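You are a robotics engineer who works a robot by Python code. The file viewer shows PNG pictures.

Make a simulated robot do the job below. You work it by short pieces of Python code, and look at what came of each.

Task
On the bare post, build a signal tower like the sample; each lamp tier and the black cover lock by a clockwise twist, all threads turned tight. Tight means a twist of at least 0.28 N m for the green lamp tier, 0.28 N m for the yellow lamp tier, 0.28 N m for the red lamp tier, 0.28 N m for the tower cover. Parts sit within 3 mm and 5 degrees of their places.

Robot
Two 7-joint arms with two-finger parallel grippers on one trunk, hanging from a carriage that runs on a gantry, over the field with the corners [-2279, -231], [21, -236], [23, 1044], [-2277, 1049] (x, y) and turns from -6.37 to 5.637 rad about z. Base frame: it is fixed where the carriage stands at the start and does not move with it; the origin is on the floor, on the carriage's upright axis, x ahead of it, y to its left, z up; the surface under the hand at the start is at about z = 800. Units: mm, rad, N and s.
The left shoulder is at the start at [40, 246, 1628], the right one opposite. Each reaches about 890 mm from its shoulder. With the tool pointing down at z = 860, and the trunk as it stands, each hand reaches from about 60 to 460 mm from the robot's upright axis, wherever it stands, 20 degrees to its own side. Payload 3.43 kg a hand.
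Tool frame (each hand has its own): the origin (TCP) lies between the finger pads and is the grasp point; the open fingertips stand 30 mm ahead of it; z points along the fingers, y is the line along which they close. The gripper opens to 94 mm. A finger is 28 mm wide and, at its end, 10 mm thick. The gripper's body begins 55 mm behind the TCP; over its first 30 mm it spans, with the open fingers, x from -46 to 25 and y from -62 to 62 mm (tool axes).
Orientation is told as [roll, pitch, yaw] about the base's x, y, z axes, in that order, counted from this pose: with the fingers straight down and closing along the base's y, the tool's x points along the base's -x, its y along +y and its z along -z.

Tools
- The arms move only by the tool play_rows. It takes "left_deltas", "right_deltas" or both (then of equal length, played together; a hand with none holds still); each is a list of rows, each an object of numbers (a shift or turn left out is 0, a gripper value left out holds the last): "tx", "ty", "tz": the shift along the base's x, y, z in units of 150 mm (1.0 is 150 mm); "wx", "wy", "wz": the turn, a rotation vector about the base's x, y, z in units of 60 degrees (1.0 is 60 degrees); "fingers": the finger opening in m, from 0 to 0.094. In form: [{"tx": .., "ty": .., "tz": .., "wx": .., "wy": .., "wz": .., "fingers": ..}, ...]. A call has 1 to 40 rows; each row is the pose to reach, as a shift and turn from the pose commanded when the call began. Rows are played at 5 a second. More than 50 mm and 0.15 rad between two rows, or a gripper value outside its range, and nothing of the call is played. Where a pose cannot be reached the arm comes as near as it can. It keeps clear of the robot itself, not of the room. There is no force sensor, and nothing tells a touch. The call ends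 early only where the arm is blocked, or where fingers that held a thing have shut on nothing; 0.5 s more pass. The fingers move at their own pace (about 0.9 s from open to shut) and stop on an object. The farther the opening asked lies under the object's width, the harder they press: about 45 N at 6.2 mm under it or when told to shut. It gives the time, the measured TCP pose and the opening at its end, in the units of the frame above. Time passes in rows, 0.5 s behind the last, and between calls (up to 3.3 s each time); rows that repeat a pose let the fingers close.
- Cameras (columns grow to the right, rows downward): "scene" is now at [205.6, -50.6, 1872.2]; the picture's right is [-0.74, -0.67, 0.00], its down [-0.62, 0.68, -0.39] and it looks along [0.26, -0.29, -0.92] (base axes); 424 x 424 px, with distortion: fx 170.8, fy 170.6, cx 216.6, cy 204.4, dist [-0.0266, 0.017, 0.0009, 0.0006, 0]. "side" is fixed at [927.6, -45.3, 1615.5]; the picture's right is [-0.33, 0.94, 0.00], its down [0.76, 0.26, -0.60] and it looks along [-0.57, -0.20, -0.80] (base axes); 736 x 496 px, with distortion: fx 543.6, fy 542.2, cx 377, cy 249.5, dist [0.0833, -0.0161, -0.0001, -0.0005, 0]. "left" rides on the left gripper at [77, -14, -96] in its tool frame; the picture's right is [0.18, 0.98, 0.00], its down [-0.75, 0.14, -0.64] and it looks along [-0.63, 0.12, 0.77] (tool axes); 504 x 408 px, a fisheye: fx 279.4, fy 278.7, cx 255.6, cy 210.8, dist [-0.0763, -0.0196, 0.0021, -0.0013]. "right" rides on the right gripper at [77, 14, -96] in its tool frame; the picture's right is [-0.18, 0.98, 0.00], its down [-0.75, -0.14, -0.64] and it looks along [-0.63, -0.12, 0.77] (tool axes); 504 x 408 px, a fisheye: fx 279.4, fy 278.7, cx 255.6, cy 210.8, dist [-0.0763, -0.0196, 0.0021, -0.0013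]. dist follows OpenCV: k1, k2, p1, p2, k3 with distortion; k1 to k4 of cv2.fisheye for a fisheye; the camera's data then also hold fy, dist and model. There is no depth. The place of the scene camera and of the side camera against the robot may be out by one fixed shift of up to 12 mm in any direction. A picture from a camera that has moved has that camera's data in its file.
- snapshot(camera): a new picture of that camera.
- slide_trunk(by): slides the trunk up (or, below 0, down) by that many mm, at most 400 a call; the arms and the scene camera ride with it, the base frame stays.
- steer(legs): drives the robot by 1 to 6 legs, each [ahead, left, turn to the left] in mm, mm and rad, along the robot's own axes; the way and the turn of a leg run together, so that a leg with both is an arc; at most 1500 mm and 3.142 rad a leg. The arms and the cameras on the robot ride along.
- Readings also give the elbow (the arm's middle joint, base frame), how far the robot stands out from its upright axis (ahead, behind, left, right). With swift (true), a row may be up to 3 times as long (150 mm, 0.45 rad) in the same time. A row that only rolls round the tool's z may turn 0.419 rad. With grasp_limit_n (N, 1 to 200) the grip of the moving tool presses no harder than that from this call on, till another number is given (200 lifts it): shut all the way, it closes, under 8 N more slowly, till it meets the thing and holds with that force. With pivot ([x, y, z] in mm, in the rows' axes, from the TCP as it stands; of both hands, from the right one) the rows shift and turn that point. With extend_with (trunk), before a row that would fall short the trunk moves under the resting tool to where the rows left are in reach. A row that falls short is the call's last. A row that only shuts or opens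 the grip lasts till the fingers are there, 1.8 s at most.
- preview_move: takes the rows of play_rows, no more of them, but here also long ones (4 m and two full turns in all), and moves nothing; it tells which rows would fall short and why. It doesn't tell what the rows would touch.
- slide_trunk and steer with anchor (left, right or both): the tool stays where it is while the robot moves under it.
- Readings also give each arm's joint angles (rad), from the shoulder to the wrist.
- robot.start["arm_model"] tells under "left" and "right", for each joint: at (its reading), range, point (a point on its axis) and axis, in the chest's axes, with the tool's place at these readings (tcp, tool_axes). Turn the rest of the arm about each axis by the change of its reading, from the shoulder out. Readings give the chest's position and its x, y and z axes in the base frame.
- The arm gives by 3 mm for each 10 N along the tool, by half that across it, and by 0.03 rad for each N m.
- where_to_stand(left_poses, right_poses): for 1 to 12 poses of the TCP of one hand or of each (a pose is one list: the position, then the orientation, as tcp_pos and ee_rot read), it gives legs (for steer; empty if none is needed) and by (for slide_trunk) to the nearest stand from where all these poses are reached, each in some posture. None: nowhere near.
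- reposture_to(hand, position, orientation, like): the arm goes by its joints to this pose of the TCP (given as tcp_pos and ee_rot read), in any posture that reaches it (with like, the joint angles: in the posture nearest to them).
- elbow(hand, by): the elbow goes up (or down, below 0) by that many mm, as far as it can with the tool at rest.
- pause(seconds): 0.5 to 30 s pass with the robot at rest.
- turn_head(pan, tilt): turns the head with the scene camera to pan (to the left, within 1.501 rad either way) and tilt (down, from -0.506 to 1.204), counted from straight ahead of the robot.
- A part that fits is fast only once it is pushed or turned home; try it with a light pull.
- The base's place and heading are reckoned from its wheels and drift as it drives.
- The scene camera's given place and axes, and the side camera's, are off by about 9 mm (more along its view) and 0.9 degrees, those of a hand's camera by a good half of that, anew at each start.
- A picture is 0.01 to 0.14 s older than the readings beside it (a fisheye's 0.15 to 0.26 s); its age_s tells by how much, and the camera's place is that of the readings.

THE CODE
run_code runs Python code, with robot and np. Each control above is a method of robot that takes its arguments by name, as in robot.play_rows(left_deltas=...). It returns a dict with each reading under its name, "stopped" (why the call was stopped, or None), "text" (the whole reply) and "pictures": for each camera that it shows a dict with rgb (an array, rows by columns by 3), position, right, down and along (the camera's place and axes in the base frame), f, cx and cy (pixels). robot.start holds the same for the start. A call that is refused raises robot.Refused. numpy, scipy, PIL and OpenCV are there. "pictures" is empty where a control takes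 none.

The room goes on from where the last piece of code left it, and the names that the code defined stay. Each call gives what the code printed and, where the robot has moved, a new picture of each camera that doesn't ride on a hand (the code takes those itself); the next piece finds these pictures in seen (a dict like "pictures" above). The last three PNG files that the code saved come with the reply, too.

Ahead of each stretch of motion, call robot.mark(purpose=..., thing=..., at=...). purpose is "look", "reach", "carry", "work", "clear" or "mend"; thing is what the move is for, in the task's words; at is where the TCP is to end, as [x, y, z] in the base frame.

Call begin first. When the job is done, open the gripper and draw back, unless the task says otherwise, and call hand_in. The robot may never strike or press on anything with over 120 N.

Request:
begin()

```text
The code runs in /workdir/runs/start0.
time_s: 0.0
left_tcp_pos: [463.4, 19.1, 1151.5]
left_ee_rot: [-0.001, -0.001, 0.0]
left_opening: 94.1
left_joint angles: [0.241, -0.113, -0.513, 1.484, 0.12, -1.751, 0.405]
left_elbow: [147.1, 194.3, 1309.5]
right_tcp_pos: [261.1, -293.0, 1149.8]
right_ee_rot: [0.0, -0.001, -0.001]
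right_opening: 93.9
right_joint angles: [-0.501, -0.065, 0.145, 2.225, 0.096, -1.721, -0.255]
right_elbow: [-95.9, -228.5, 1314.6]
trunk travel left (down, up): [-781.0, 0.0]
robot x, y, heading: [3.8, 0.6, -0.001]
stands out: [514.0, 163.0, 310.0, 355.0]
chest position: [0.7, 0.8, 1628.2]
chest axes: [[1.0, 0.0, 0.0], [0.0, 1.0, 0.0], [0.0, 0.0, 1.0]]
head pan, tilt: [-0.838, 1.168]
at 0 s; pictures: scene, side
```

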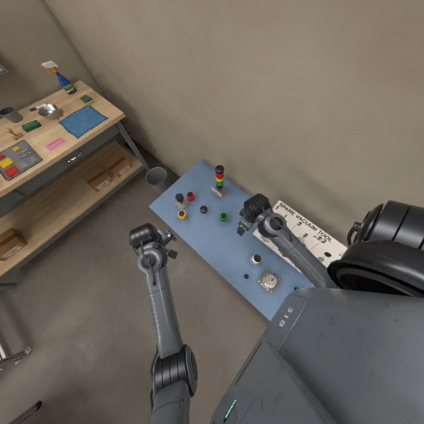

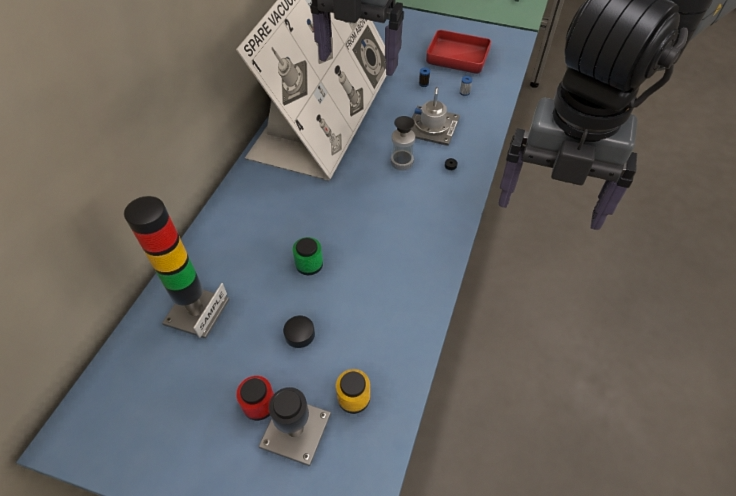

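```python
import cv2, json
from PIL import Image
s=robot.start
print({k:v for k,v in s.items() if k not in ('pictures','text')})
for c,p in s['pictures'].items():
    print(c,{k:v for k,v in p.items() if k!='rgb'})
def save(p,name,box=None,sc=2):
    im=p['rgb'] if isinstance(p,dict) else p
    if box: im=im[box[1]:box[3],box[0]:box[2]]
    im=cv2.resize(np.ascontiguousarray(im),None,fx=sc,fy=sc,interpolation=cv2.INTER_CUBIC)
    Image.fromarray(im).save(name)
save(s['pictures']['side'],'a.png',(100,180,420,480),4)
L=robot.snapshot(camera='left');R=robot.snapshot(camera='right')
print(L['text'])
save(L['pictures']['left'],'b.png');save(R['pictures']['right'],'c.png')
```

```text
{'stopped': None, 'time_s': 0.0, 'left_tcp_pos': [463.4, 19.1, 1151.5], 'left_ee_rot': [-0.001, -0.001, 0.0], 'left_opening': 94.1, 'left_joint angles': [0.241, -0.113, -0.513, 1.484, 0.12, -1.751, 0.405], 'left_elbow': [147.1, 194.3, 1309.5], 'right_tcp_pos': [261.1, -293.0, 1149.8], 'right_ee_rot': [0.0, -0.001, -0.001], 'right_opening': 93.9, 'right_joint angles': [-0.501, -0.065, 0.145, 2.225, 0.096, -1.721, -0.255], 'right_elbow': [-95.9, -228.5, 1314.6], 'trunk travel left (down, up)': [-781.0, 0.0], 'robot x, y, heading': [3.8, 0.6, -0.001], 'stands out': [514.0, 163.0, 310.0, 355.0], 'chest position': [0.7, 0.8, 1628.2], 'chest axes': [[1.0, 0.0, 0.0], [0.0, 1.0, 0.0], [0.0, 0.0, 1.0]], 'head pan, tilt': [-0.838, 1.168], 'arm_model': {'left': {'at': [0.24155, -0.1138, -0.51382, 1.48318, 0.12113, -1.74987, 0.40561], 'range': [[-1.15192, 2.96706], [-0.40143, 2.56563], [-2.56563, 2.56563], [0.03491, 2.51327], [-1.46608, 1.46608], [-2.00713, 2.00713], [-3.00197, 3.00197]], 'point': [[40.0, 173.2, 0.0], [40.0, 246.2, 0.0], [64.2, 234.6, -98.0], [146.5, 192.4, -318.6], [392.2, 49.7, -299.3], [462.9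, 19.4, -285.3], [462.9, 19.4, -340.3]], 'axis': [[0.0, -1.0, 0.0], [0.971, 0.0, 0.2392], [-0.2376, 0.1136, 0.9647], [-0.501, -0.8652, -0.0215], [-0.1638, 0.0704, 0.984], [-0.3946, -0.9189, 0.0], [-0.0001, 0.0001, 1.0]], 'slides': [False, False, False, False, False, False, False], 'tcp': [462.9, 19.4, -475.3], 'tool_axes': [[-1.0, 0.0, -0.0001], [0.0, 1.0, -0.0001], [0.0001, -0.0001, -1.0]]}, 'right': {'at': [-0.50161, -0.06388, 0.14573, 2.22477, 0.09669, -1.72037, -0.25395], 'range': [[-1.15192, 2.96706], [-0.40143, 2.56563], [-2.56563, 2.56563], [0.03491, 2.51327], [-1.46608, 1.46608], [-2.00713, 2.00713], [-3.00197, 3.00197]], 'point': [[40.0, -173.2, 0.0], [40.0, -246.2, 0.0], [-8.8, -239.7, -88.9], [-95.6, -229.1, -311.6], [185.4, -273.8, -300.5], [260.2, -293.2, -288.8], [260.2, -293.2, -343.8]], 'axis': [[0.0, -1.0, 0.0], [-0.8768, 0.0, 0.4808], [-0.4798, 0.0638, -0.875], [-0.1576, -0.9874, 0.0144], [0.1443, -0.0375, -0.9888], [-0.2512, -0.9679, 0.0], [0.0001, -0.0001, -1.0]], 'slides': [False, False, False, False, False, False, False], 'tcp': [260.3, -293.2, -478.8], 'tool_axes': [[-1.0, -0.0001, -0.0001], [-0.0001, 1.0, -0.0001], [0.0001, -0.0001, -1.0]]}}}
scene {'position': array([ 205.6,  -50.6, 1872.2]), 'right': array([-0.7428, -0.6695,  0.    ]), 'down': array([-0.6157,  0.6831, -0.3927]), 'along': array([ 0.2629, -0.2917, -0.9197]), 'f': 170.8, 'cx': 216.6, 'cy': 204.4, 'fy': 170.6, 'dist': array([-0.0266,  0.017 ,  0.0009,  0.0006,  0.    ]), 'model': 'radial', 'age_s': 0.033}
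right {'position': array([ 184.8, -278.1, 1245. ]), 'right': array([ 1.835e-01,  9.830e-01, -2.000e-04]), 'down': array([ 0.7543, -0.1406,  0.6412]), 'along': array([ 0.6303, -0.1178, -0.7673]), 'f': 279.4, 'cx': 255.6, 'cy': 210.8, 'fy': 278.7, 'dist': array([-0.0763, -0.0196,  0.0021, -0.0013]), 'model': 'fisheye', 'age_s': 0.238}
left {'position': array([ 386.4,    5.5, 1250.3]), 'right': array([-1.846e-01,  9.828e-01, -4.000e-04]), 'down': array([0.753 , 0.1417, 0.6426]), 'along': array([ 0.6316,  0.1183, -0.7662]), 'f': 279.4, 'cx': 255.6, 'cy': 210.8, 'fy': 278.7, 'dist': array([-0.0763, -0.0196,  0.0021, -0.0013]), 'model': 'fisheye', 'age_s': 0.175}
side {'position': array([ 927.6,  -45.3, 1615.5]), 'right': array([-0.327,  0.945,  0.   ]), 'down': array([ 0.7556,  0.2614, -0.6006]), 'along': array([-0.5676, -0.1964, -0.7996]), 'f': 543.6, 'cx': 377.0, 'cy': 249.5, 'fy': 542.2, 'dist': array([ 0.0833, -0.0161, -0.0001, -0.0005,  0.    ]), 'model': 'radial', 'age_s': 0.047}
taken
at 0 s; pictures: a.png, b.png, c.png
```

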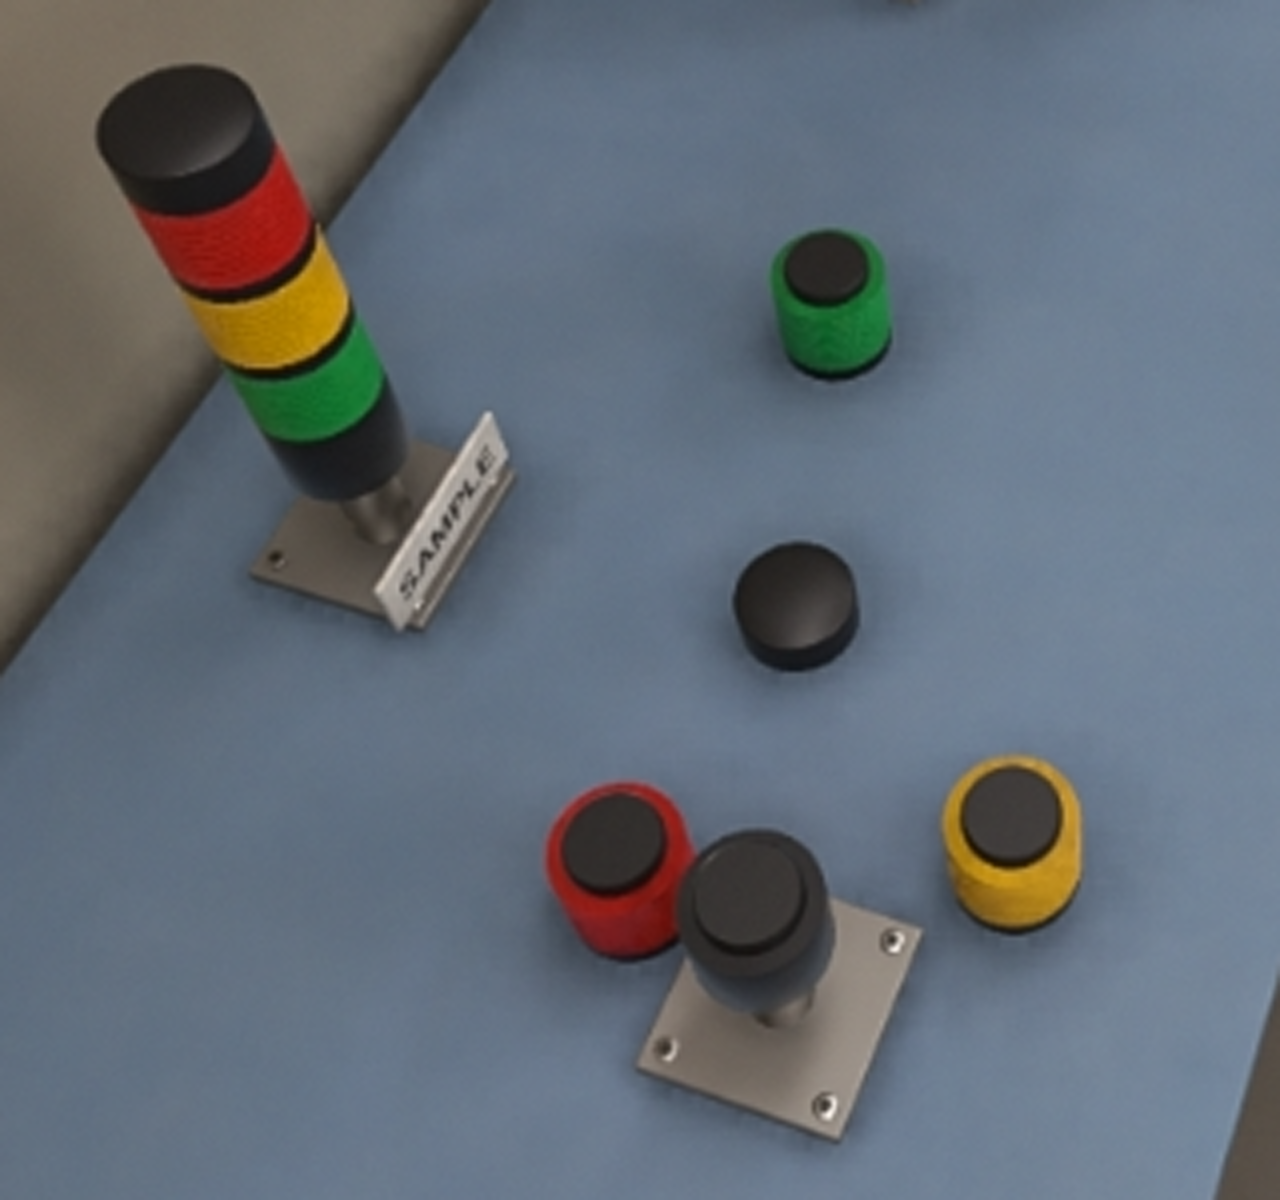

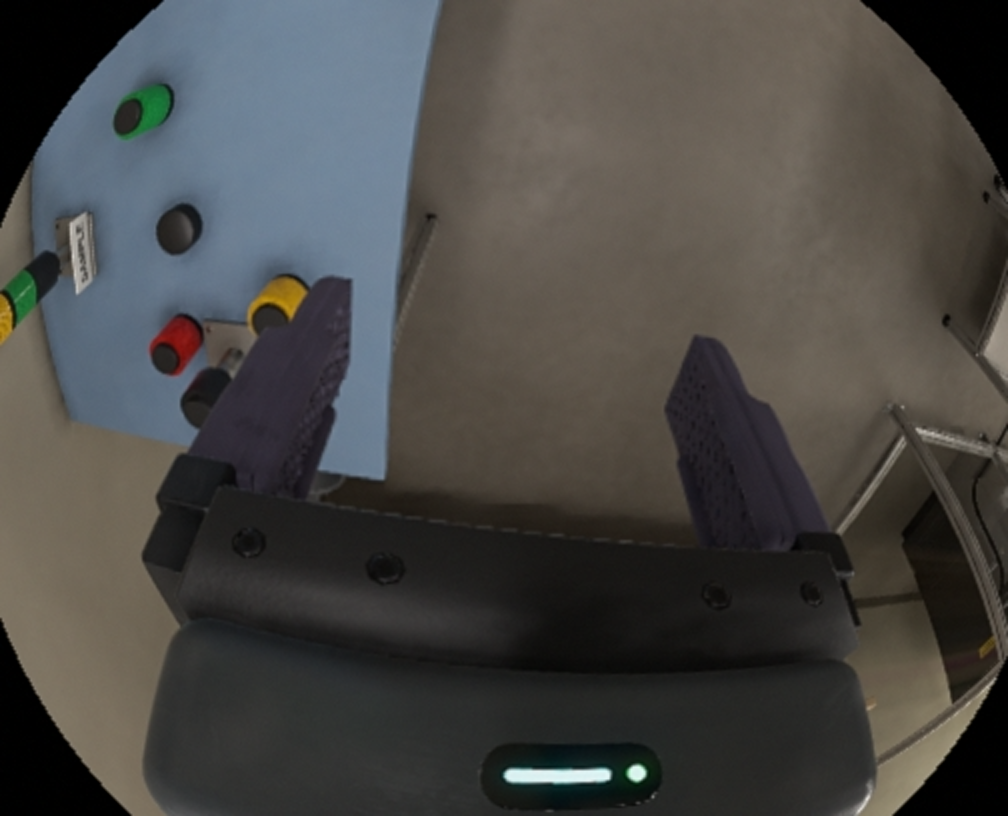

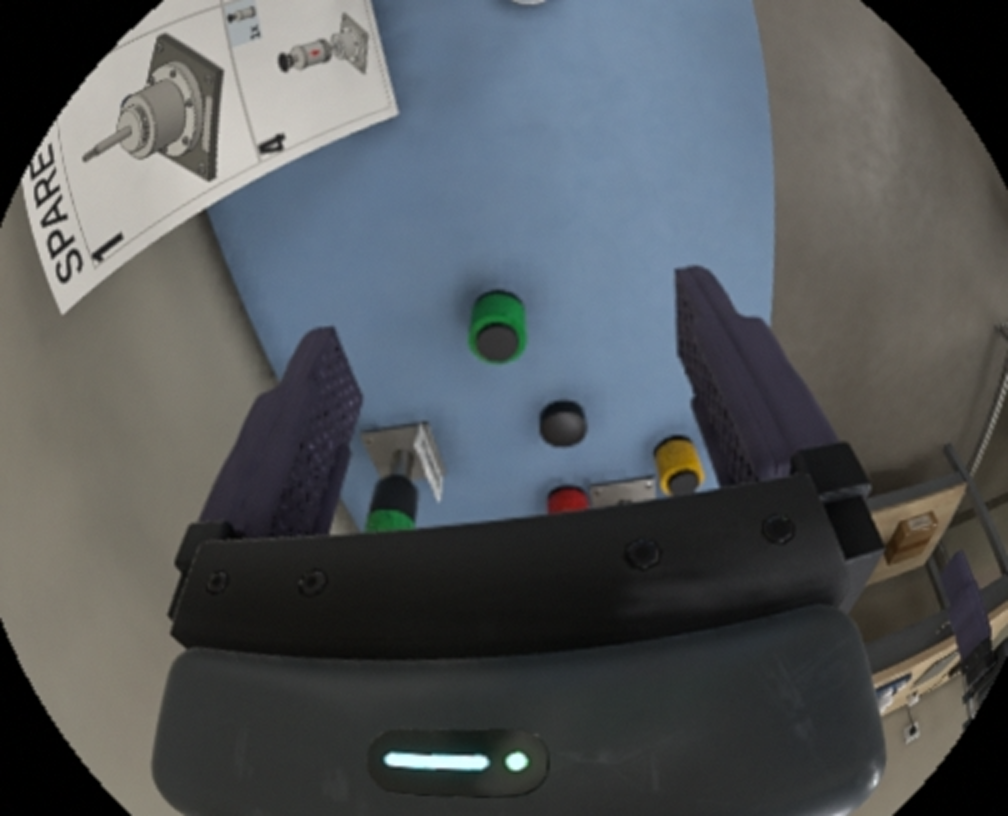

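```python
def K_(p): return np.array([[p['f'],0,p['cx']],[0,p.get('fy',p['f']),p['cy']],[0,0,1.]])
def Rm(p): return np.array([p['right'],p['down'],p['along']],float)
def ray(p,uv):
    uv=np.array(uv,float).reshape(-1,1,2)
    if p['model']=='fisheye':
        n=cv2.fisheye.undistortPoints(uv,K_(p),np.array(p['dist'],float))
    else: n=cv2.undistortPoints(uv,K_(p),np.array(p['dist'],float))
    n=n.reshape(-1,2); d=np.c_[n,np.ones(len(n))]@Rm(p)
    d/=np.linalg.norm(d,axis=1)[:,None]
    return d if len(d)>1 else d[0]
def proj(p,X):
    X=np.array(X,float).reshape(-1,3); c=(X-np.array(p['position']))@Rm(p).T
    if p['model']=='fisheye':
        r=np.hypot(c[:,0],c[:,1]); th=np.arctan2(r,c[:,2]); k=p['dist']
        td=th*(1+k[0]*th**2+k[1]*th**4+k[2]*th**6+k[3]*th**8)
        u=np.c_[p['f']*td*c[:,0]/np.maximum(r,1e-9)+p['cx'],p['fy']*td*c[:,1]/np.maximum(r,1e-9)+p['cy']]
    else:
        u=cv2.projectPoints(c,np.zeros(3),np.zeros(3),K_(p),np.array(p['dist'],float))[0].reshape(-1,2)
    return u if len(u)>1 else u[0]
def onz(p,uv,z):
    d=ray(p,uv); o=np.array(p['position']); 
    return o+d*((z-o[2])/d[...,2])[...,None]
def tri(obs):
    A=np.zeros((3,3));b=np.zeros(3)
    for p,uv in obs:
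        d=ray(p,uv);M=np.eye(3)-np.outer(d,d);A+=M;b+=M@np.array(p['position'])
    X=np.linalg.solve(A,b)
    return X.round(1),[ (proj(p,X)-uv).round(1).tolist() for p,uv in obs]
P0=dict(s['pictures']); P0['left']=L['pictures']['left'];P0['right']=R['pictures']['right']
sd=lambda x,y:((x+.5)/4-.5+100,(y+.5)/4-.5+180)
h=lambda x,y:((x+.5)/2-.5,(y+.5)/2-.5)
S,Lc,Rc=P0['side'],P0['left'],P0['right']
print('green',tri([(S,sd(826,264)),(Lc,h(127,118)),(Rc,h(497,343))]))
print('yellow',tri([(S,sd(1012,812)),(Lc,h(270,322)),(Rc,h(684,484))]))
print('red',tri([(S,sd(614,839)),(Lc,h(165,359))]))
print('cover',tri([(S,sd(796,594)),(Lc,h(176,231)),(Rc,h(563,426))]))
print('post',tri([(S,sd(748,891)),(Lc,h(198,411))]))
for uv in [(638,1062),(838,1135),(922,928)]: print(onz(S,sd(*uv),805))
print(onz(S,sd(385,530),805))
save(P0['scene'],'a.png',(140,150,300,270),6)
```

```text
green (array([ 428.2, -339.3,  850.4]), [[5.5, 6.9], [-3.9, -3.0], [-1.9, 3.2]])
yellow (array([ 634.6, -174.2,  850.7]), [[6.6, 5.5], [-5.2, -3.9], [-0.3, 2.4]])
red (array([ 693.8, -305.4,  856.9]), [[6.3, 6.2], [-5.3, -0.6]])
cover (array([ 562.8, -297.3,  812.8]), [[6.2, 6.5], [-4.3, -3.9], [-1.0, 3.2]])
post (array([ 710.3, -238.5,  906.6]), [[6.4, 5.7], [-5.4, -0.7]])
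[ 744.56365847 -289.56629733  805.        ]
[ 744.66368319 -210.79566386  805.        ]
[ 666.12372933 -210.79277478  805.        ]
[ 579.07726852 -491.62273965  805.        ]
at 0 s; pictures: a.png
```

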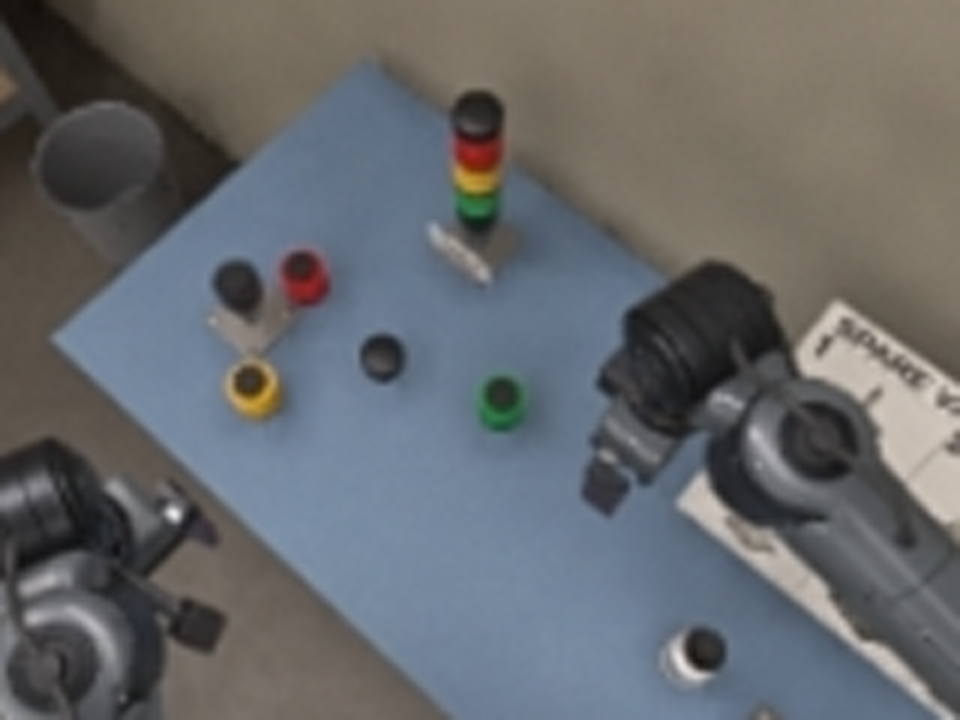

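```python
from scipy.spatial.transform import Rotation as Ro
from scipy.optimize import least_squares
np.set_printoptions(precision=3,suppress=True,linewidth=160)
R0=np.diag([-1.,1,-1])
def Rtool(e): return Ro.from_euler('xyz',e).as_matrix()@R0
def eul(Rt): return Ro.from_matrix(Rt@R0.T).as_euler('xyz')
AM=s['arm_model']['right']
def fk(q):
    Rr=np.eye(3);t=np.zeros(3);pts=[]
    for i in range(7):
        a=np.array(AM['axis'][i]);a/=np.linalg.norm(a);p=np.array(AM['point'][i])
        pts.append(Rr@p+t)
        Ri=Ro.from_rotvec(a*(q[i]-AM['at'][i])).as_matrix()
        t=t+Rr@(p-Ri@p);Rr=Rr@Ri
    return Rr@np.array(AM['tcp'])+t,Rr@np.array(AM['tool_axes']).T,np.array(pts)
def ik(pos,Rt,chest,psi,q0):
    Rz=Ro.from_euler('z',psi).as_matrix()
    def f(q):
        p,Rr,_=fk(q)
        return np.r_[Rz@p+chest-pos,300*Ro.from_matrix(Rz@Rr@Rt.T).as_rotvec(),2*(q[4]-0.1)]
    rg=np.array(AM['range'])
    r=least_squares(f,np.clip(q0,rg[:,0]+.01,rg[:,1]-.01),bounds=(rg[:,0],rg[:,1]))
    return r.x,np.linalg.norm(r.fun[:6]),fk(r.x)[2]@Rz.T+chest
poses=[[428,-339,838,0,0,1.5],[634,-174,838,0,0,1.5],[694,-305,838,0,0,1.35],[563,-297,833,0,0,1.5],[710,-238,940,0,0,1.5],[710,-238,1100,0,0,1.5],[710,-238,1075,0,0,-1.5]]
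print(robot.where_to_stand(right_poses=poses)['text'])
for psi,y0,H in [(0.9,-100,1490),(0.75,-60,1460)]:
    print(psi,y0,H)
    for p in poses:
        q,e,pts=ik(np.array(p[:3]),Rtool(p[3:]),np.array([12,y0,H]),psi,np.array([0.3,0.4,0.8,1.2,0,-1.2,-p[5]]))
        print(p,q,round(e,1),pts[3].round())
# wall, sign board, sample
for n,uv,z in [('table back',(20,462),800),('table back',(215,190),800),('table front',(400,495),800),('board foot',(330,180),800),('board foot',(247,157),800)]: print(n,onz(S,uv,z))
sc_=lambda x,y:((x+.5)/6-.5+140,(y+.5)/6-.5+150)
print('sample top',tri([(S,sd(178,120)),(P0['scene'],sc_(478,108))]))
print('board top',tri([(S,(237,48)),(P0['scene'],sc_(835,300)),(Rc,h(63,312))]))
for n,a,b in [('post',(748,891),(236,278)),('red',(614,839),(302,267)),('yel',(1012,812),(249,380)),('green',(826,264),(501,391))]:
    print(n,tri([(S,sd(*a)),(P0['scene'],sc_(*b))]))
```

```text
legs: [[21.4, 75.7, 0.0], [0.0, 0.0, 0.524]]
by: -400.0
0.9 -100 1490
[428, -339, 838, 0, 0, 1.5] [-0.054 -0.401  1.426  1.67   0.011 -1.266 -2.048] 0.0 [ 140. -167. 1166.]
[634, -174, 838, 0, 0, 1.5] [ 0.097  0.06   0.793  1.183  0.1   -1.293 -1.491] 0.0 [ 297. -205. 1157.]
[694, -305, 838, 0, 0, 1.35] [ 0.192  0.289  1.073  0.875  0.1   -1.218 -1.639] 0.0 [ 373. -239. 1182.]
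[563, -297, 833, 0, 0, 1.5] [-0.011 -0.088  1.135  1.384  0.1   -1.298 -1.833] 0.0 [ 234. -213. 1150.]
[710, -238, 940, 0, 0, 1.5] [ 0.169  0.213  0.902  1.27   0.1   -1.541 -1.62 ] 0.0 [ 351. -223. 1172.]
[710, -238, 1100, 0, 0, 1.5] [ 0.172  0.272  0.872  1.652  0.1   -1.972 -1.594] 0.0 [ 365. -234. 1178.]
[710, -238, 1075, 0, 0, -1.5] [ 0.163  0.253  0.876  1.608  0.1   -1.908  1.404] 0.0 [ 359. -232. 1175.]
0.75 -60 1460
[428, -339, 838, 0, 0, 1.5] [-0.093 -0.361  1.257  1.735  0.1   -1.362 -2.125] 0.0 [ 131. -160. 1133.]
[634, -174, 838, 0, 0, 1.5] [ 0.124  0.072  0.658  1.232  0.1   -1.374 -1.509] 0.0 [ 287. -199. 1129.]
[694, -305, 838, 0, 0, 1.35] [ 0.252  0.291  0.915  0.91   0.1   -1.291 -1.642] 0.0 [ 363. -235. 1157.]
[563, -297, 833, 0, 0, 1.5] [-0.011 -0.05   0.984  1.434  0.1   -1.385 -1.833] 0.0 [ 225. -210. 1120.]
[710, -238, 940, 0, 0, 1.5] [ 0.237  0.234  0.754  1.27   0.1   -1.602 -1.633] 0.0 [ 349. -218. 1150.]
[710, -238, 1100, 0, 0, 1.5] [ 0.289  0.286  0.758  1.611  0.002 -2.007 -1.552] 3.5 [ 371. -221. 1161.]
[710, -238, 1075, 0, 0, -1.5] [ 0.257  0.289  0.725  1.575  0.1   -1.96   1.388] 0.0 [ 364. -227. 1158.]
table back [ 866.549 -597.017  800.   ]
table back [ 313.185 -605.149  800.   ]
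table front [740.804 -76.2   800.   ]
board foot [ 209.962 -396.604  800.   ]
board foot [ 205.501 -588.674  800.   ]
sample top (array([ 577.2, -486.8, 1067.9]), [[2.1, 0.8], [0.2, -0.4]])
board top (array([ 216.6, -539.1, 1063.7]), [[2.7, 5.7], [-1.0, 0.4], [-9.8, 3.3]])
post (array([ 702.7, -247.9,  896.8]), [[3.2, 1.0], [0.4, -0.6]])
red (array([ 684.3, -317.4,  844.9]), [[3.2, 1.0], [0.4, -0.6]])
yel (array([ 628.3, -183.3,  847. ]), [[2.4, 0.8], [0.4, -0.5]])
green (array([ 419.2, -350.8,  853. ]), [[1.3, 0.5], [0.2, -0.3]])
at 0 s; pictures: scene, side
```

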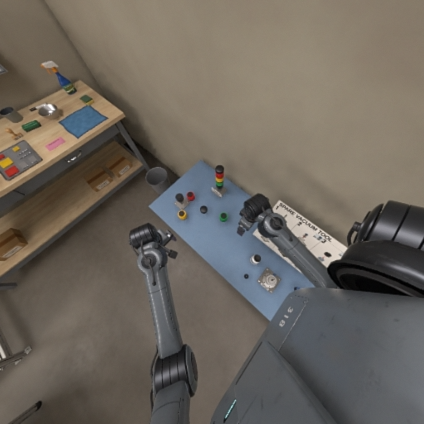

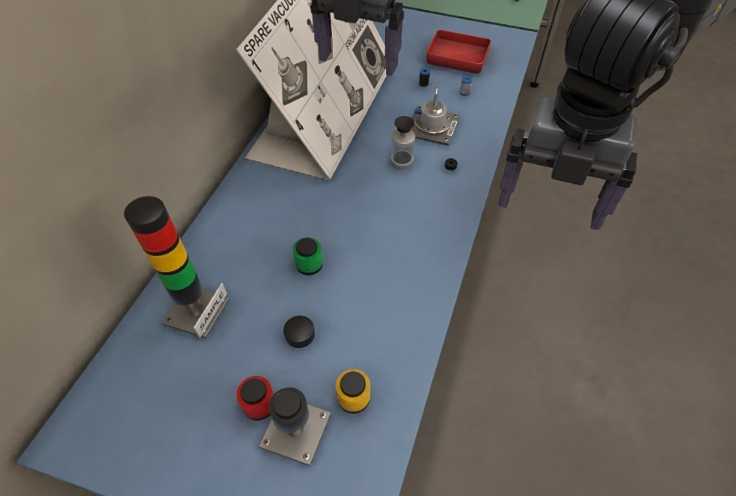

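```python
rg=np.array(AM['range'])
out=[]
for psi in [0.7,0.85,1.0,1.15]:
  for y0 in [-120,-80,-40,0,40]:
    for H in [1460,1490,1520]:
        qs=[];es=[]
        for p in [poses[0],[685,-350,835,0,0,1.35],[710,-238,1090,0,0,1.5]]:
            q,e,pts=ik(np.array(p[:3]),Rtool(p[3:]),np.array([15,y0,H]),psi,np.array([0.2,0.2,0.8,1.2,0,-1.2,-p[5]]))
            qs.append(q);es.append(e)
        out.append((psi,y0,H,round(max(es),1),round(qs[0][1],2),round(qs[1][3],2),round(qs[2][5],2)))
for o in out:
    if o[3]<0.1: print(o)
```

```text
(0.7, -120, 1460, np.float64(0.0), np.float64(-0.36), np.float64(0.94), np.float64(-1.99))
(0.7, -120, 1490, np.float64(0.0), np.float64(-0.35), np.float64(0.77), np.float64(-1.91))
(0.7, -120, 1520, np.float64(0.0), np.float64(-0.32), np.float64(0.5), np.float64(-1.84))
(0.7, -80, 1460, np.float64(0.0), np.float64(-0.36), np.float64(0.9), np.float64(-1.99))
(0.7, -80, 1490, np.float64(0.0), np.float64(-0.34), np.float64(0.71), np.float64(-1.92))
(0.7, -80, 1520, np.float64(0.0), np.float64(-0.32), np.float64(0.39), np.float64(-1.84))
(0.7, -40, 1460, np.float64(0.0), np.float64(-0.33), np.float64(0.83), np.float64(-1.99))
(0.7, -40, 1490, np.float64(0.0), np.float64(-0.31), np.float64(0.63), np.float64(-1.91))
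(0.7, 0, 1460, np.float64(0.0), np.float64(-0.28), np.float64(0.74), np.float64(-1.98))
(0.7, 0, 1490, np.float64(0.0), np.float64(-0.25), np.float64(0.48), np.float64(-1.91))
(0.7, 40, 1460, np.float64(0.0), np.float64(-0.21), np.float64(0.6), np.float64(-1.97))
(0.85, -120, 1490, np.float64(0.0), np.float64(-0.4), np.float64(0.87), np.float64(-1.94))
(0.85, -120, 1520, np.float64(0.0), np.float64(-0.39), np.float64(0.66), np.float64(-1.87))
(0.85, -80, 1490, np.float64(0.0), np.float64(-0.38), np.float64(0.81), np.float64(-1.94))
(0.85, -80, 1520, np.float64(0.0), np.float64(-0.35), np.float64(0.57), np.float64(-1.87))
(0.85, -40, 1490, np.float64(0.0), np.float64(-0.32), np.float64(0.72), np.float64(-1.94))
(0.85, -40, 1520, np.float64(0.0), np.float64(-0.28), np.float64(0.41), np.float64(-1.86))
(0.85, 0, 1460, np.float64(0.0), np.float64(-0.27), np.float64(0.8), np.float64(-2.01))
(0.85, 0, 1490, np.float64(0.0), np.float64(-0.24), np.float64(0.58), np.float64(-1.93))
(0.85, 40, 1460, np.float64(0.0), np.float64(-0.18), np.float64(0.65), np.float64(-1.99))
(0.85, 40, 1490, np.float64(0.0), np.float64(-0.15), np.float64(0.24), np.float64(-1.92))
(1.0, -120, 1490, np.float64(0.0), np.float64(-0.4), np.float64(0.92), np.float64(-1.96))
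(1.0, -120, 1520, np.float64(0.0), np.float64(-0.39), np.float64(0.73), np.float64(-1.88))
(1.0, -80, 1490, np.float64(0.0), np.float64(-0.36), np.float64(0.85), np.float64(-1.96))
(1.0, -80, 1520, np.float64(0.0), np.float64(-0.32), np.float64(0.63), np.float64(-1.88))
(1.0, -40, 1490, np.float64(0.0), np.float64(-0.27), np.float64(0.74), np.float64(-1.95))
(1.0, -40, 1520, np.float64(0.0), np.float64(-0.23), np.float64(0.45), np.float64(-1.87))
(1.0, 0, 1490, np.float64(0.0), np.float64(-0.18), np.float64(0.58), np.float64(-1.94))
(1.0, 40, 1460, np.float64(0.0), np.float64(-0.12), np.float64(0.63), np.float64(-2.0))
(1.15, -120, 1520, np.float64(0.0), np.float64(-0.33), np.float64(0.73), np.float64(-1.89))
(1.15, -80, 1490, np.float64(0.0), np.float64(-0.28), np.float64(0.83), np.float64(-1.96))
(1.15, -80, 1520, np.float64(0.0), np.float64(-0.24), np.float64(0.6), np.float64(-1.89))
(1.15, -40, 1490, np.float64(0.0), np.float64(-0.19), np.float64(0.7), np.float64(-1.95))
(1.15, -40, 1520, np.float64(0.0), np.float64(-0.15), np.float64(0.36), np.float64(-1.88))
(1.15, 0, 1490, np.float64(0.0), np.float64(-0.1), np.float64(0.48), np.float64(-1.94))
(1.15, 40, 1460, np.float64(0.0), np.float64(-0.04), np.float64(0.52), np.float64(-2.0))
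at 0 s; pictures: none, as the robot has not moved
```

```python
VIEWS=[]
def show(r):
    print('t',r['time_s'],'stopped',r['stopped'],'tcp',r['right_tcp_pos'],'rot',r['right_ee_rot'],'open',r['right_opening'],'q',r['right_joint angles'],'elbow',r['right_elbow'],'chest',r['chest position'],r['robot x, y, heading'])
def snap(r,name):
    p=robot.snapshot(camera='right')['pictures']['right']
    p=dict(p);p['tcp']=np.array(r['right_tcp_pos']);p['rot']=np.array(r['right_ee_rot']);p['name']=name;p['open']=r['right_opening']
    VIEWS.append(p);return p
p=dict(Rc);p['tcp']=np.array(s['right_tcp_pos']);p['rot']=np.array(s['right_ee_rot']);p['name']='start';VIEWS.append(p)
psi=0.8
A=np.array([[np.sin(psi),-(1-np.cos(psi))],[1-np.cos(psi),np.sin(psi)]])/psi
leg=np.linalg.solve(A,[10,-50])
robot.mark(purpose='reach',thing='green lamp tier',at=[405,-67,1005])
r=robot.steer(legs=[[float(leg[0]),float(leg[1]),psi]]);show(r)
save(snap(r,'turned'),'a.png')
if not r['stopped']:
    r=robot.slide_trunk(by=-145);show(r)
    save(snap(r,'lowered'),'b.png')
print(r['text'])
```

```text
t 3.5 stopped stopped in leg 1: the robot was blocked (the scanner: something stands in the base's way); the commanded pose is now the measured one tcp [295.2, -265.2, 1148.8] rot [-0.001, 0.001, 0.13] open 93.9 q [-0.501, -0.065, 0.145, 2.225, 0.096, -1.721, -0.255] elbow [-67.7, -249.1, 1317.0] chest [-1.5, -8.4, 1628.3] [1.6, -7.7, 0.13]
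time_s: 3.5
left_tcp_pos: [455.7, 71.7, 1151.8]
left_ee_rot: [-0.001, -0.001, 0.128]
left_opening: 94.1
left_joint angles: [0.241, -0.113, -0.513, 1.484, 0.12, -1.751, 0.405]
left_elbow: [118.4, 201.5, 1309.5]
right_tcp_pos: [295.2, -265.2, 1148.8]
right_ee_rot: [-0.001, 0.001, 0.13]
right_opening: 93.9
right_joint angles: [-0.501, -0.065, 0.145, 2.225, 0.096, -1.721, -0.255]
right_elbow: [-67.7, -249.1, 1317.0]
trunk travel left (down, up): [-781.0, 0.0]
robot x, y, heading: [1.6, -7.7, 0.13]
stands out: [514.0, 163.0, 310.0, 355.0]
chest position: [-1.5, -8.4, 1628.3]
chest axes: [[0.9914, 0.1312, 0.0], [-0.1312, 0.9914, 0.0], [0.0, 0.0, 1.0]]
head pan, tilt: [-0.838, 1.168]
stopped in leg 1: the robot was blocked (the scanner: something stands in the base's way); the commanded pose is now the measured one
at 4 s; pictures: scene, side, a.png
```

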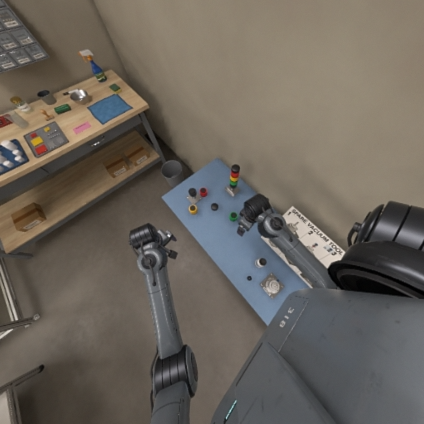

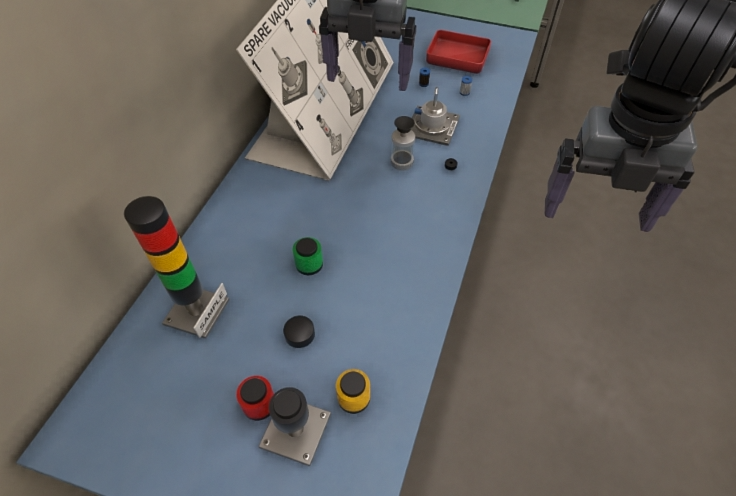

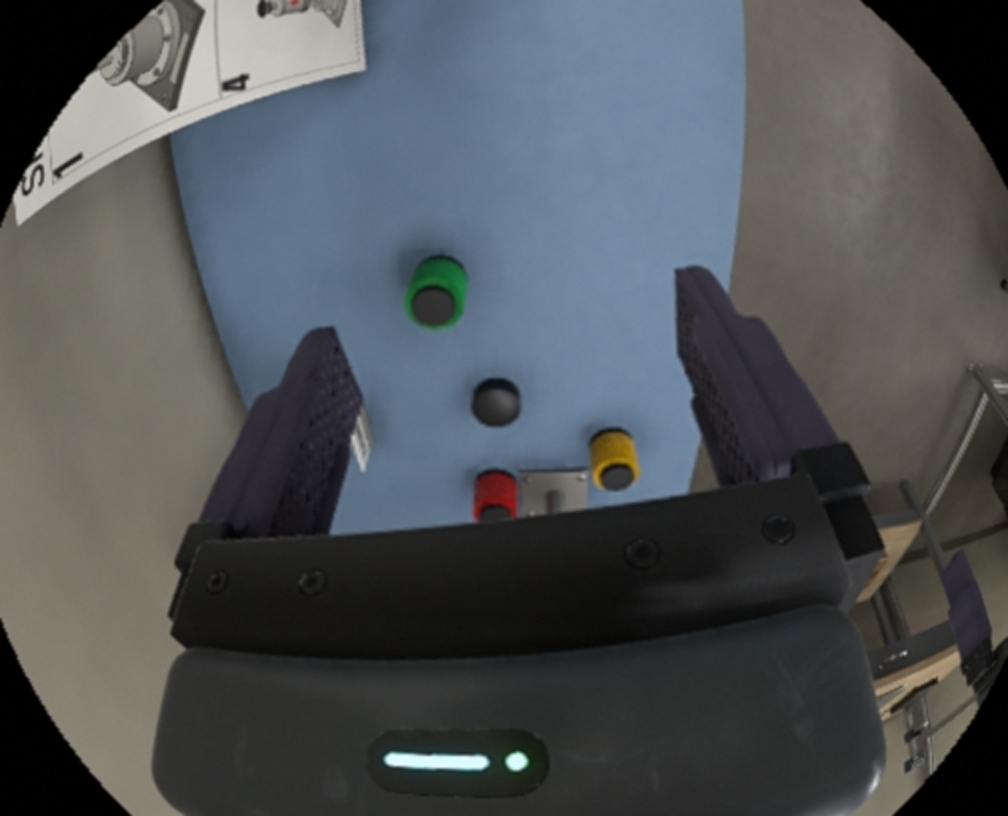

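```python
x0,y0,h0=r['robot x, y, heading'];psi=0.85-h0
A=np.array([[np.sin(psi),-(1-np.cos(psi))],[1-np.cos(psi),np.sin(psi)]])/psi
w=Ro.from_euler('z',-h0).as_matrix()[:2,:2]@np.array([15-x0,15-y0])
leg=np.linalg.solve(A,w)
robot.mark(purpose='reach',thing='green lamp tier',at=[405,15,995])
r=robot.steer(legs=[[float(leg[0]),float(leg[1]),float(psi)]]);show(r)
save(snap(r,'turned2'),'a.png')
if not r['stopped']:
    r=robot.slide_trunk(by=-158);show(r)
    save(snap(r,'lowered'),'b.png')
print(r['text'])
```

```text
t 6.2 stopped stopped in leg 1: the robot was blocked (the scanner: something stands in the base's way); the commanded pose is now the measured one tcp [303.2, -255.6, 1148.4] rot [0.001, 0.001, 0.159] open 93.9 q [-0.501, -0.065, 0.145, 2.225, 0.096, -1.721, -0.255] elbow [-57.6, -250.2, 1316.7] chest [-0.6, -8.9, 1627.3] [0.5, -9.2, 0.159]
time_s: 6.2
left_tcp_pos: [453.4, 85.2, 1153.9]
left_ee_rot: [0.002, -0.001, 0.158]
left_opening: 94.1
left_joint angles: [0.241, -0.113, -0.513, 1.484, 0.12, -1.751, 0.405]
left_elbow: [111.1, 204.6, 1310.8]
right_tcp_pos: [303.2, -255.6, 1148.4]
right_ee_rot: [0.001, 0.001, 0.159]
right_opening: 93.9
right_joint angles: [-0.501, -0.065, 0.145, 2.225, 0.096, -1.721, -0.255]
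right_elbow: [-57.6, -250.2, 1316.7]
trunk travel left (down, up): [-781.0, 0.0]
robot x, y, heading: [0.5, -9.2, 0.159]
stands out: [513.0, 163.0, 310.0, 355.0]
chest position: [-0.6, -8.9, 1627.3]
chest axes: [[0.9873, 0.1588, 0.0], [-0.1588, 0.9873, 0.0], [0.0, 0.0, 1.0]]
head pan, tilt: [-0.838, 1.168]
stopped in leg 1: the robot was blocked (the scanner: something stands in the base's way); the commanded pose is now the measured one
at 6 s; pictures: scene, side, a.png
```

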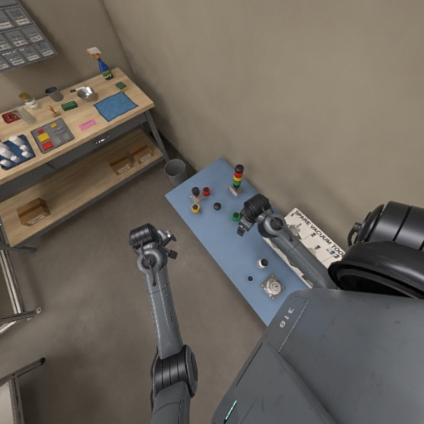

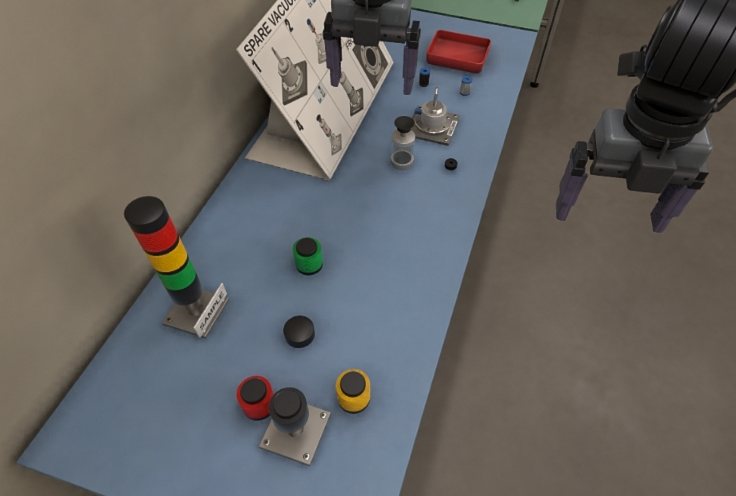

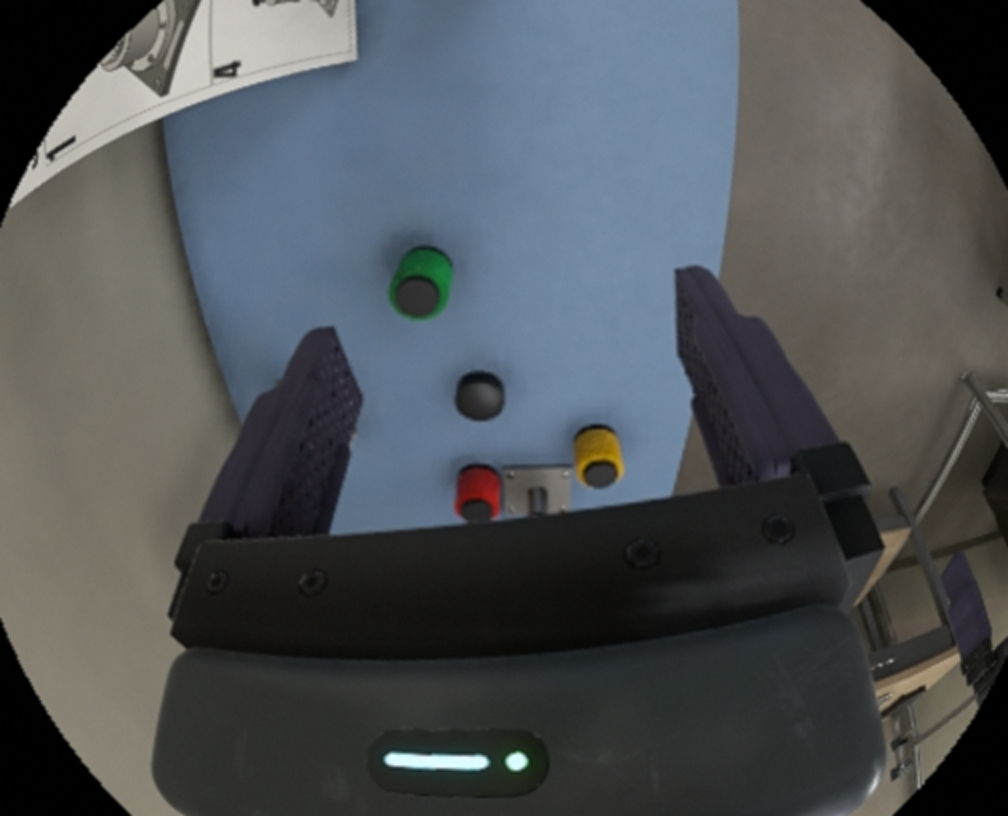

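```python
sets={'all':poses,
 'all+lean':poses[:2]+[[690,-308,835,0,-0.25,1.35],[690,-308,835,0,0.25,1.35]]+poses[3:],
 'top':[[710,-238,1100,0,0,1.5]],
 'low':[[694,-305,838,0,0,1.35]],
 'far':[[800,-238,1000,0,0,1.35]],
 'far2':[[850,-100,1000,0,0,1.35]],
 'far3':[[900,100,1000,0,0,1.35]],
 'far4':[[760,-400,1000,0,0,1.35]],
 'wall':[[100,-900,1100,0,0,0]],
}
for k,v in sets.items():
    try:
        o=robot.where_to_stand(right_poses=v); print(k,o['text'].replace('\n',' '))
    except Exception as e: print(k,e)
save(robot.snapshot(camera='left')['pictures']['left'],'a.png')
save(seen['scene'],'b.png',None,2.5)
```

```text
all legs: [[26.9, 28.8, 0.0], [0.0, 0.0, 0.262]] by: -400.0
all+lean legs: [[29.1, 42.4, 0.0], [0.0, 0.0, 0.524]] by: -400.0
top legs: [[26.9, 28.8, 0.0], [0.0, 0.0, 0.262]] by: -300.0
low legs: [[26.9, 28.8, 0.0], [0.0, 0.0, 0.262]] by: -500.0
far legs: [[26.9, 28.8, 0.0], [0.0, 0.0, 1.047]] by: -400.0
far2 legs: [[26.9, 28.8, 0.0], [0.0, 0.0, 1.047]] by: -400.0
far3 legs: [[34.9, 78.1, 0.0], [0.0, 0.0, 1.047]] by: -400.0
far4 legs: [[29.1, 42.4, 0.0], [0.0, 0.0, 0.524]] by: -400.0
wall legs: [] by: -300.0
at 6 s; pictures: scene, side, a.png, b.png
```

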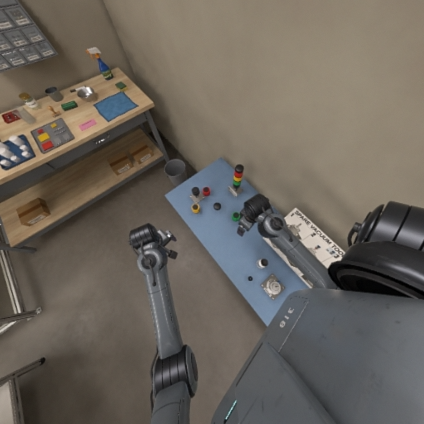

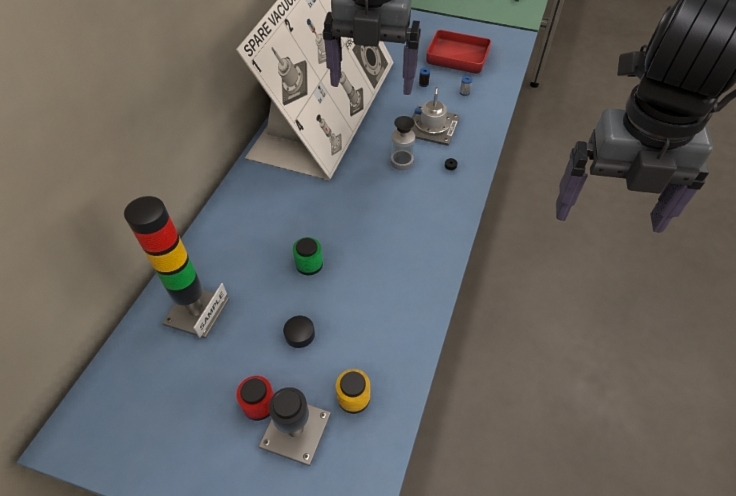

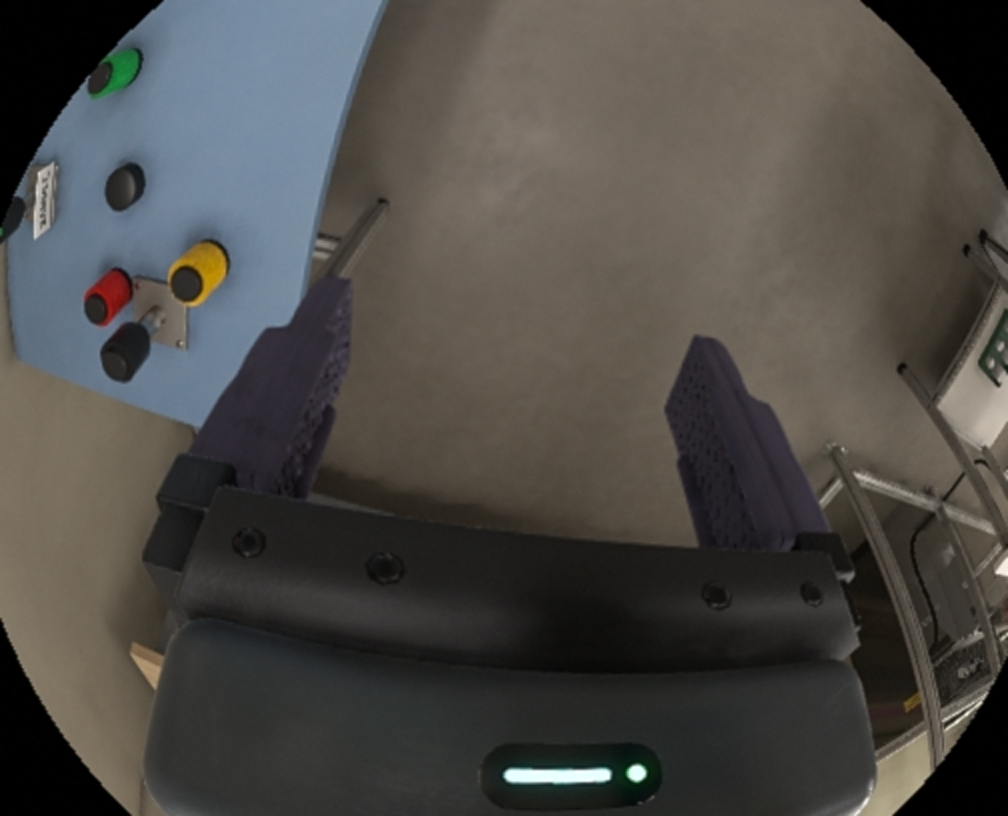

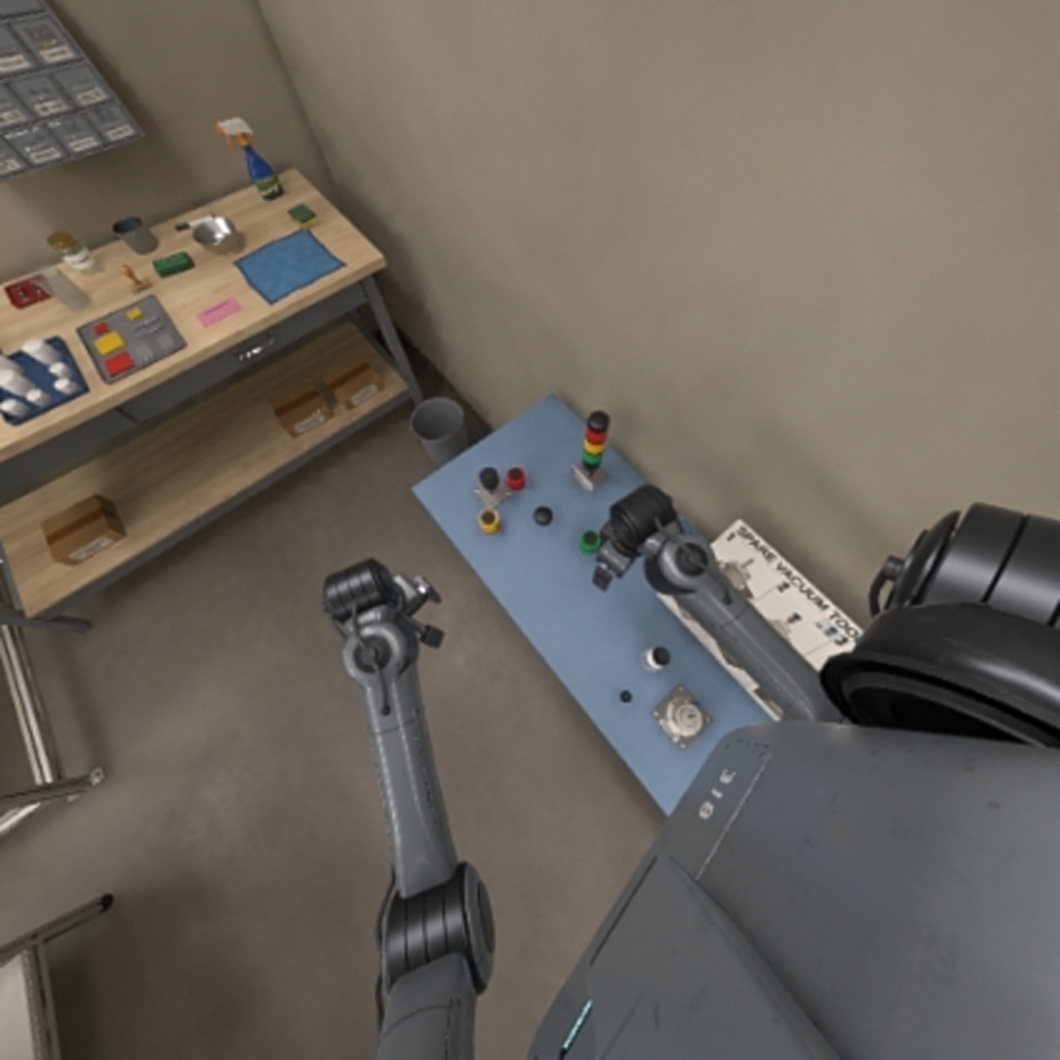

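```python
x0,y0,h0=r['robot x, y, heading']
w=Ro.from_euler('z',-h0).as_matrix()[:2,:2]@np.array([19-x0,50-y0])
robot.mark(purpose='reach',thing='green lamp tier',at=[410,50,975])
r=robot.steer(legs=[[float(w[0]),float(w[1]),0],[0,0,float(0.85-h0)]]);show(r)
save(snap(r,'turned3'),'a.png')
if not r['stopped']:
    r=robot.slide_trunk(by=-175);show(r)
    save(snap(r,'lowered'),'b.png')
print(r['text'])
```

```text
t 9.1 stopped None tcp [409.3, 54.5, 1148.4] rot [0.001, 0.001, 0.856] open 93.9 q [-0.501, -0.063, 0.145, 2.225, 0.096, -1.721, -0.253] elbow [129.4, -171.1, 1314.9] chest [16.3, 50.0, 1627.8] [18.7, 45.3, 0.851]
t 11.8 stopped None tcp [409.7, 54.8, 974.8] rot [0.001, 0.001, 0.856] open 93.9 q [-0.501, -0.065, 0.147, 2.227, 0.096, -1.721, -0.255] elbow [129.0, -173.0, 1142.3] chest [17.4, 50.5, 1453.2] [18.7, 45.3, 0.851]
time_s: 11.8
left_tcp_pos: [305.4, 412.9, 977.8]
left_ee_rot: [0.0, 0.0, 0.856]
left_opening: 94.1
left_joint angles: [0.241, -0.113, -0.511, 1.485, 0.112, -1.752, 0.412]
left_elbow: [-31.5, 286.4, 1132.6]
right_tcp_pos: [409.7, 54.8, 974.8]
right_ee_rot: [0.001, 0.001, 0.856]
right_opening: 93.9
right_joint angles: [-0.501, -0.065, 0.147, 2.227, 0.096, -1.721, -0.255]
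right_elbow: [129.0, -173.0, 1142.3]
trunk travel left (down, up): [-606.0, 175.0]
robot x, y, heading: [18.7, 45.3, 0.851]
stands out: [514.0, 163.0, 310.0, 355.0]
chest position: [17.4, 50.5, 1453.2]
chest axes: [[0.6559, 0.7548, 0.0], [-0.7548, 0.6559, 0.0], [0.0, 0.0, 1.0]]
head pan, tilt: [-0.838, 1.168]
at 12 s; pictures: scene, side, a.png, b.png
```

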